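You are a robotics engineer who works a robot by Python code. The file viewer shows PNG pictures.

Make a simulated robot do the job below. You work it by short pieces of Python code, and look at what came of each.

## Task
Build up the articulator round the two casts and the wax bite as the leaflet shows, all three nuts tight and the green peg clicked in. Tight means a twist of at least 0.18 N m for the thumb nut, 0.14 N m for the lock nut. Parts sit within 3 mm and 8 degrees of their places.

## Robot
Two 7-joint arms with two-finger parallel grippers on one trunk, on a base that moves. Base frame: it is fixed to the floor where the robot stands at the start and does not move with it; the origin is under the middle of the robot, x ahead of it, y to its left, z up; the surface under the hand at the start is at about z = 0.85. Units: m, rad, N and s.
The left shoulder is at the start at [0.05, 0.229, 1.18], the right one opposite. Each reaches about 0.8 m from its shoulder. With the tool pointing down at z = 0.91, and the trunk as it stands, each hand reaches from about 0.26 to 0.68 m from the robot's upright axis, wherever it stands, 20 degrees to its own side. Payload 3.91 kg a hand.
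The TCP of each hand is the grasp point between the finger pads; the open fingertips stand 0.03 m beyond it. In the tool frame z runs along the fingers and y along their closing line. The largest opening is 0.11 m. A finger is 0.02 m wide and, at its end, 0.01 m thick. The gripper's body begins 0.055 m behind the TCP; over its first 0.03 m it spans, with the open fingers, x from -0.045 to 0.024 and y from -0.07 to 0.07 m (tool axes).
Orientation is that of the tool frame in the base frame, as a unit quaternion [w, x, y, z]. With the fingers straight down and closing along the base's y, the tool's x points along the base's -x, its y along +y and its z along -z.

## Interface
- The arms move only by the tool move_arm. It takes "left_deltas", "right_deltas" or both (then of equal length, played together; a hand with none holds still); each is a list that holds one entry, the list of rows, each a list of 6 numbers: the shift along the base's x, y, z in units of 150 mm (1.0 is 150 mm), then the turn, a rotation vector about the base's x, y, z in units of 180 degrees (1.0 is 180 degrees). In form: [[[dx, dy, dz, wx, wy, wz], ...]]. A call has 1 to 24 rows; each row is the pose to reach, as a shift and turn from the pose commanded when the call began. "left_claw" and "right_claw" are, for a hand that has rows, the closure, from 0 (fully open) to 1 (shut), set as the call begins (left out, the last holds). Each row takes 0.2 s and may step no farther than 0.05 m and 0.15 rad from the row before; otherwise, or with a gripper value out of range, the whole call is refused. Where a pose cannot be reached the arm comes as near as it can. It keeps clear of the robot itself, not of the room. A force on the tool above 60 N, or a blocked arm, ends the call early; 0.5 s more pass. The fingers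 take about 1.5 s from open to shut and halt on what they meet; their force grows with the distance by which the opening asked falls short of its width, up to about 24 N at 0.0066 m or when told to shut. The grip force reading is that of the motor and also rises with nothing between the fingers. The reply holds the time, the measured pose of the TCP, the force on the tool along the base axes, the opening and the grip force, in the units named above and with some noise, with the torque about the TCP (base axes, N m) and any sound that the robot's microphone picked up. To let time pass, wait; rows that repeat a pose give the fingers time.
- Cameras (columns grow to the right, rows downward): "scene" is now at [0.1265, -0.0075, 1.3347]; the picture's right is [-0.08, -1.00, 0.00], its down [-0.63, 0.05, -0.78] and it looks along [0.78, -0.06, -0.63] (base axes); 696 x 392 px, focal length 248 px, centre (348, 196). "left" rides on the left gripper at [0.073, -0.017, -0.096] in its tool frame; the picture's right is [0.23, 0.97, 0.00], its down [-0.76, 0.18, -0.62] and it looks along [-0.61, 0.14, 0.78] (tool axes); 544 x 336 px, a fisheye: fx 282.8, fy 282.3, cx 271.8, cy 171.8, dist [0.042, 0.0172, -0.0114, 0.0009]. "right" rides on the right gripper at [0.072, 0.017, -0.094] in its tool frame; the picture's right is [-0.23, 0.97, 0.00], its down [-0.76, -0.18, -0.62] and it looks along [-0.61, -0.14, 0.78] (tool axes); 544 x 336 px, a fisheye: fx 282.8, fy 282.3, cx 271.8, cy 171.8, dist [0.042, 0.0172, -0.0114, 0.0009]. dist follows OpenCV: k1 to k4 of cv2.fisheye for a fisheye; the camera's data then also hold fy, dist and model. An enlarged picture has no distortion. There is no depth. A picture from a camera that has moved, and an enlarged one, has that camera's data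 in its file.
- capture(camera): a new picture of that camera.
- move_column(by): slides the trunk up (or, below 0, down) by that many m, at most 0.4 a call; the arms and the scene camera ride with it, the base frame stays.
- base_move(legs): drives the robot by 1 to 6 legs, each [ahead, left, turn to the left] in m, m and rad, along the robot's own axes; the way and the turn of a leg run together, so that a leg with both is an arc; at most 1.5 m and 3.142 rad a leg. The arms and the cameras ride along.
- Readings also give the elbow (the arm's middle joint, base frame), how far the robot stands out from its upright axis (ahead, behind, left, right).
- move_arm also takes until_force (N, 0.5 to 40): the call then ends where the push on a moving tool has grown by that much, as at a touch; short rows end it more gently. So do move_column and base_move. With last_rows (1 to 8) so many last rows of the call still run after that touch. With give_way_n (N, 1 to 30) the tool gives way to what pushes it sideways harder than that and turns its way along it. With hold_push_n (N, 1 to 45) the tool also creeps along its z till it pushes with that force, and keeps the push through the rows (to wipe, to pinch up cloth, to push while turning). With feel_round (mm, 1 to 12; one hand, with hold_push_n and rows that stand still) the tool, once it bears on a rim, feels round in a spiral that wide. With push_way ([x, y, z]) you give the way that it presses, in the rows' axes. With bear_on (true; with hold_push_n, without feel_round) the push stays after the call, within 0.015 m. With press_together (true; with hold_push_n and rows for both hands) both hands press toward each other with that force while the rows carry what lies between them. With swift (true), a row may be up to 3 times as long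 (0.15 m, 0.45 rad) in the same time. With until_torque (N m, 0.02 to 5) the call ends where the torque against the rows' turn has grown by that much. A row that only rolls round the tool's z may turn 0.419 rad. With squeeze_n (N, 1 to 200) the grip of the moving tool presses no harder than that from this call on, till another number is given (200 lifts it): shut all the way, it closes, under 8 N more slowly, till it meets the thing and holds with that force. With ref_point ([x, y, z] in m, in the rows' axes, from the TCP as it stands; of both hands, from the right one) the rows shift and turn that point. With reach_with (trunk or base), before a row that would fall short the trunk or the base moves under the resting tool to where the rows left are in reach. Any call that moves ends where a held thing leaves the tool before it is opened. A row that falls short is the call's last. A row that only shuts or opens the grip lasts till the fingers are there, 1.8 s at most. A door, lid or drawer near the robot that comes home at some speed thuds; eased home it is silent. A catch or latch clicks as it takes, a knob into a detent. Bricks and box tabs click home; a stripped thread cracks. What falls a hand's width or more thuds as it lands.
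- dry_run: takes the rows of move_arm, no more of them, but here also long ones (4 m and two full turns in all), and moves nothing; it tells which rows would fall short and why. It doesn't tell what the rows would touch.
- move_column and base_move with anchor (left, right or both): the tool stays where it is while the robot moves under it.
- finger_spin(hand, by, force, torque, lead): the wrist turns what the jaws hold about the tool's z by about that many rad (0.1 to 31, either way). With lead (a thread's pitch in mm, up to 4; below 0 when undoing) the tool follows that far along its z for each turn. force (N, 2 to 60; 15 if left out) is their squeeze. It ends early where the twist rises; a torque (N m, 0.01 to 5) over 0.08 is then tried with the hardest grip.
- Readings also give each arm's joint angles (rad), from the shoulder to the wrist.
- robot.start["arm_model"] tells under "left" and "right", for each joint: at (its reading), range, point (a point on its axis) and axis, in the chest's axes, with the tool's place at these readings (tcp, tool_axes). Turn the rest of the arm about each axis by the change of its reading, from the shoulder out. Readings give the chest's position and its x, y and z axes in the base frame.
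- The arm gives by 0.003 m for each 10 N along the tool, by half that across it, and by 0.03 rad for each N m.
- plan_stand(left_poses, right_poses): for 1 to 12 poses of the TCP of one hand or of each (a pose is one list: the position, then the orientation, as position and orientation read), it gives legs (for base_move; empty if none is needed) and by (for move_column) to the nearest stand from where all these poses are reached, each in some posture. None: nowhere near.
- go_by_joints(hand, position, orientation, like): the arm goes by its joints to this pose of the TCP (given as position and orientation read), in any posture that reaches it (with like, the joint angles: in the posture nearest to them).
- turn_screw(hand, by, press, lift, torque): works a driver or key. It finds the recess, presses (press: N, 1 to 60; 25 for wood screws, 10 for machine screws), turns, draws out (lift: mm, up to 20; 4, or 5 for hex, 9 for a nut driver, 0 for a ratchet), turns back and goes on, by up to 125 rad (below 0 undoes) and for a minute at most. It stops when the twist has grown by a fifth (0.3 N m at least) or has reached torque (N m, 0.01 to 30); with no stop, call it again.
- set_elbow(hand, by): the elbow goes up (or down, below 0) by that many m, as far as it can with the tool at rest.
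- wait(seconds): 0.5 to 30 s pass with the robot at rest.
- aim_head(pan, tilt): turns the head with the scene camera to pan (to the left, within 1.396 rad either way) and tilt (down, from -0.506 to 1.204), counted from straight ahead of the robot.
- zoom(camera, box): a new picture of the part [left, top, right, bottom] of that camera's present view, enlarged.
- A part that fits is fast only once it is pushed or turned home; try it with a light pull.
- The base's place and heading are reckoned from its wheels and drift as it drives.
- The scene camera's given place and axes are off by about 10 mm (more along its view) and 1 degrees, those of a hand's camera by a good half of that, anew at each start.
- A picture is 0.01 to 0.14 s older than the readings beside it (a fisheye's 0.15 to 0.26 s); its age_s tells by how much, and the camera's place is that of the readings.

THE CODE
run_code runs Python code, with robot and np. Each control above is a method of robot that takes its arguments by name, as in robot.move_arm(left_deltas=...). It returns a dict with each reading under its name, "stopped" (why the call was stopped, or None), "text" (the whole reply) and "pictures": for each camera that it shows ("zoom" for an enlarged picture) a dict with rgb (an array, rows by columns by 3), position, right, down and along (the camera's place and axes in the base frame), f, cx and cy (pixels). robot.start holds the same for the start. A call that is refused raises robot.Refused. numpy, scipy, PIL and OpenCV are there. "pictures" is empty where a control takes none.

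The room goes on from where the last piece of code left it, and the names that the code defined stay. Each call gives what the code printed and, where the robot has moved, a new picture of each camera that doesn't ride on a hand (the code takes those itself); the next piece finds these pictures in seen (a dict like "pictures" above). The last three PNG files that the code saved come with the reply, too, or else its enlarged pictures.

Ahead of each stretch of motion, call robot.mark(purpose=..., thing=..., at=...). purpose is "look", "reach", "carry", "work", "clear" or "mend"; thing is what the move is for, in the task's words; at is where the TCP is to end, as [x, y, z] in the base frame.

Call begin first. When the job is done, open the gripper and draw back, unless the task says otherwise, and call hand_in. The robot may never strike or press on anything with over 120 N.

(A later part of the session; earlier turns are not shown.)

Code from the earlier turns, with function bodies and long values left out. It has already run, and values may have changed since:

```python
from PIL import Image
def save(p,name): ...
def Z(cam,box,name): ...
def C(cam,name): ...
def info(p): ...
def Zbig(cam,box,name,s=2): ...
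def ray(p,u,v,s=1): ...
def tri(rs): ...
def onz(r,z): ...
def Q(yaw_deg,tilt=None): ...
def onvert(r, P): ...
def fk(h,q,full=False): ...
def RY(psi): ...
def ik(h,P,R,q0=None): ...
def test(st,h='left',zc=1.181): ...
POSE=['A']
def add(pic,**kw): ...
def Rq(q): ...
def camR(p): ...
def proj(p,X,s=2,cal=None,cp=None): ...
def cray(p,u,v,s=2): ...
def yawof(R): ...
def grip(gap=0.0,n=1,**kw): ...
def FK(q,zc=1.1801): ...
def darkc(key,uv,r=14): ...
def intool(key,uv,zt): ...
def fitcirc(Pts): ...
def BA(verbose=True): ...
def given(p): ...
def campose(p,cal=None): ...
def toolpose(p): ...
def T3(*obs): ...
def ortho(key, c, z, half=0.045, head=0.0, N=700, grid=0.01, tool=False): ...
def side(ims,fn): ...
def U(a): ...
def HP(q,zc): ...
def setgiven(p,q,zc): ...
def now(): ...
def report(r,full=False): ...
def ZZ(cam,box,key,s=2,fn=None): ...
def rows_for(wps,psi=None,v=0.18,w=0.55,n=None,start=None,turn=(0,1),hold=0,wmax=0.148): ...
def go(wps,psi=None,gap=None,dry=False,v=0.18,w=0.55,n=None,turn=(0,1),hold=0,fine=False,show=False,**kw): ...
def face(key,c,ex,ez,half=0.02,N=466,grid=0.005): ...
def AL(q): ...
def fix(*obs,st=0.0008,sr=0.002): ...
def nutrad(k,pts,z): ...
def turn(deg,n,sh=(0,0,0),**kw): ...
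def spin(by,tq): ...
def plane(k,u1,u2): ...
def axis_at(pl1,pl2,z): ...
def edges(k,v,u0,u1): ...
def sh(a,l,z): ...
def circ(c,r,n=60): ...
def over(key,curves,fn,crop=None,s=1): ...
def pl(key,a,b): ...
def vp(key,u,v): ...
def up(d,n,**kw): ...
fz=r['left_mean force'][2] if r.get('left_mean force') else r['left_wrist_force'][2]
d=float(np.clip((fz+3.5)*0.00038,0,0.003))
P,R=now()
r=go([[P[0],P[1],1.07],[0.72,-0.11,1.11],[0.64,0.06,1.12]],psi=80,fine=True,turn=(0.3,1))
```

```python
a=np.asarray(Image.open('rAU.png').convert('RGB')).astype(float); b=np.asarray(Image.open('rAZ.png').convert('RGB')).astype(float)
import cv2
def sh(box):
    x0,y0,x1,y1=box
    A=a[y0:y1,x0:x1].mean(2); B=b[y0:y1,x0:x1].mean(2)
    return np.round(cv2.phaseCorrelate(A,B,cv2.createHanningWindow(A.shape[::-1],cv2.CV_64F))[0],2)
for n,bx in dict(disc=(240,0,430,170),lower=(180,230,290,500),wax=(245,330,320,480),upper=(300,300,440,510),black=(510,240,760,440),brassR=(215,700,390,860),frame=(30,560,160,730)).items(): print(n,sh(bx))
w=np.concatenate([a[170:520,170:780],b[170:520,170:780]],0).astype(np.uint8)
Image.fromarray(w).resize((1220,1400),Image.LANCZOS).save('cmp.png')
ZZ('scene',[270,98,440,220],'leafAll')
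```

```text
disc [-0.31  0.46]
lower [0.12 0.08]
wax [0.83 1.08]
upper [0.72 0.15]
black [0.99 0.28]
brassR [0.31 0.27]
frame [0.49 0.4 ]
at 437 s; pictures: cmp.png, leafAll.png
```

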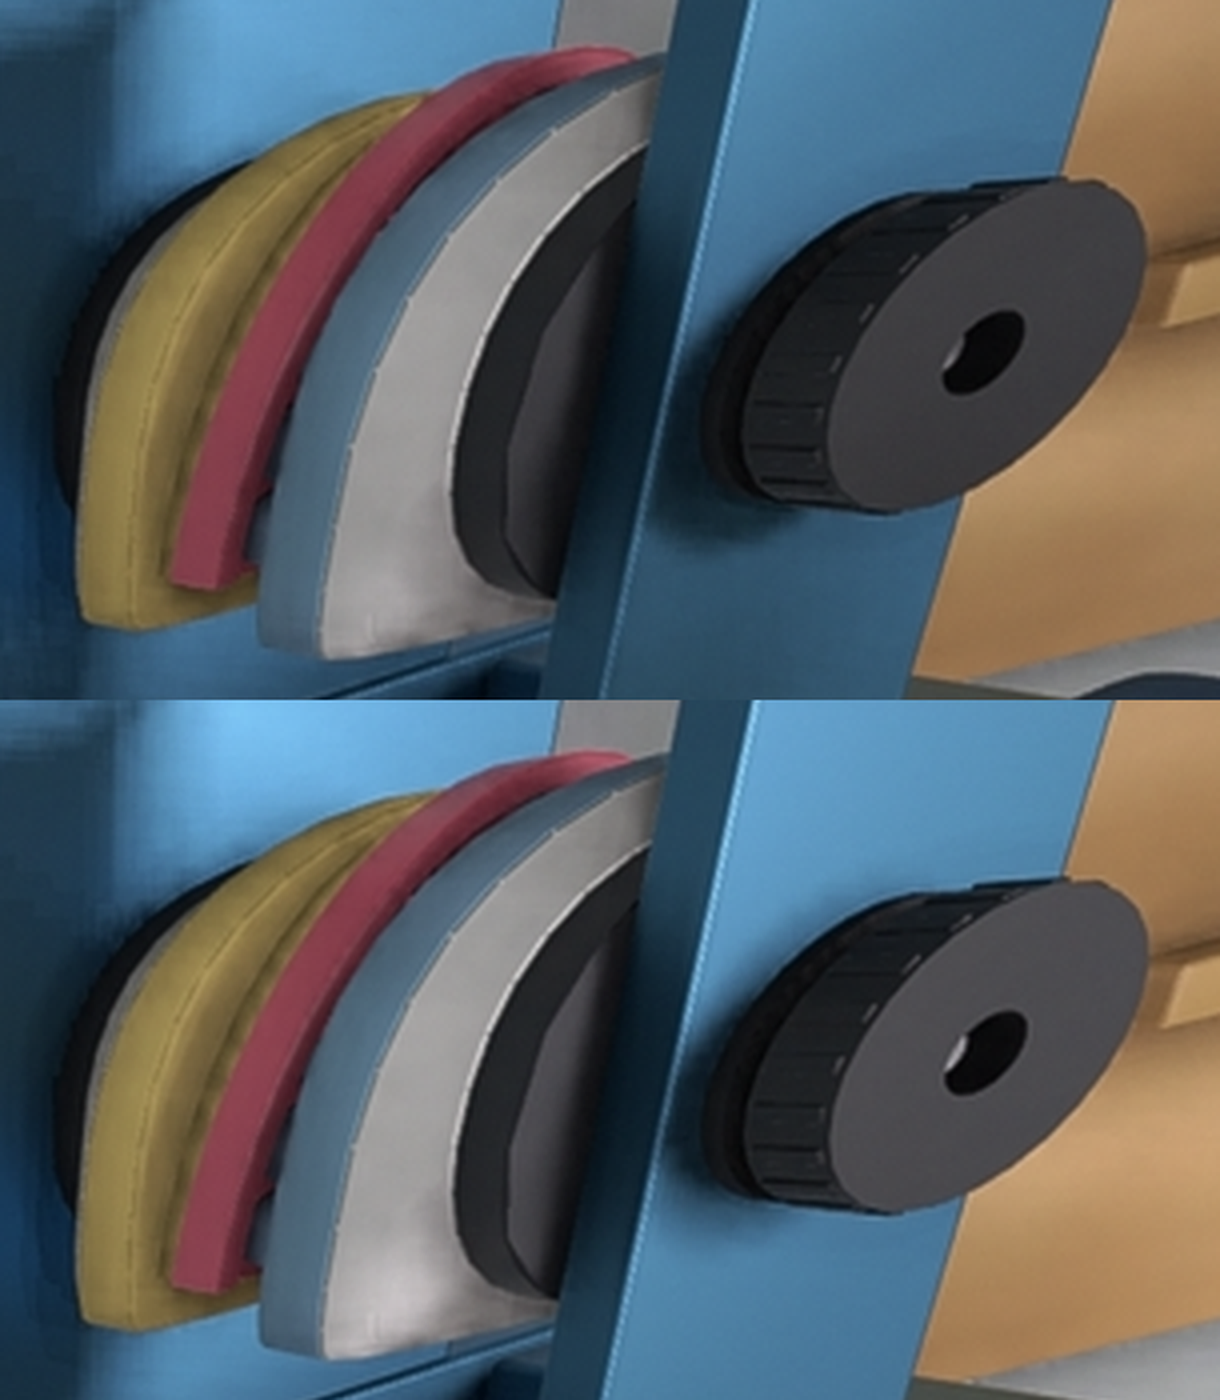

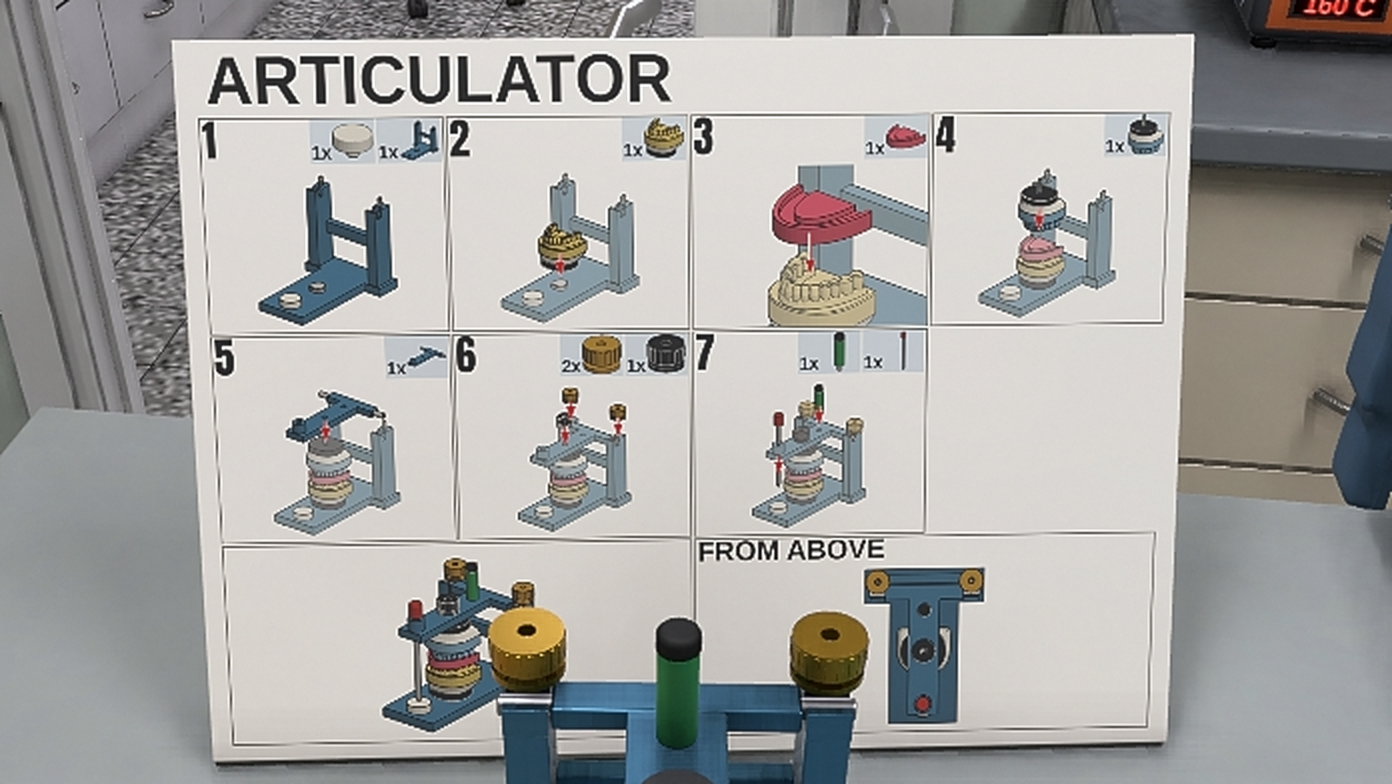

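Request:
hand_in()

```text
Handed in.
```

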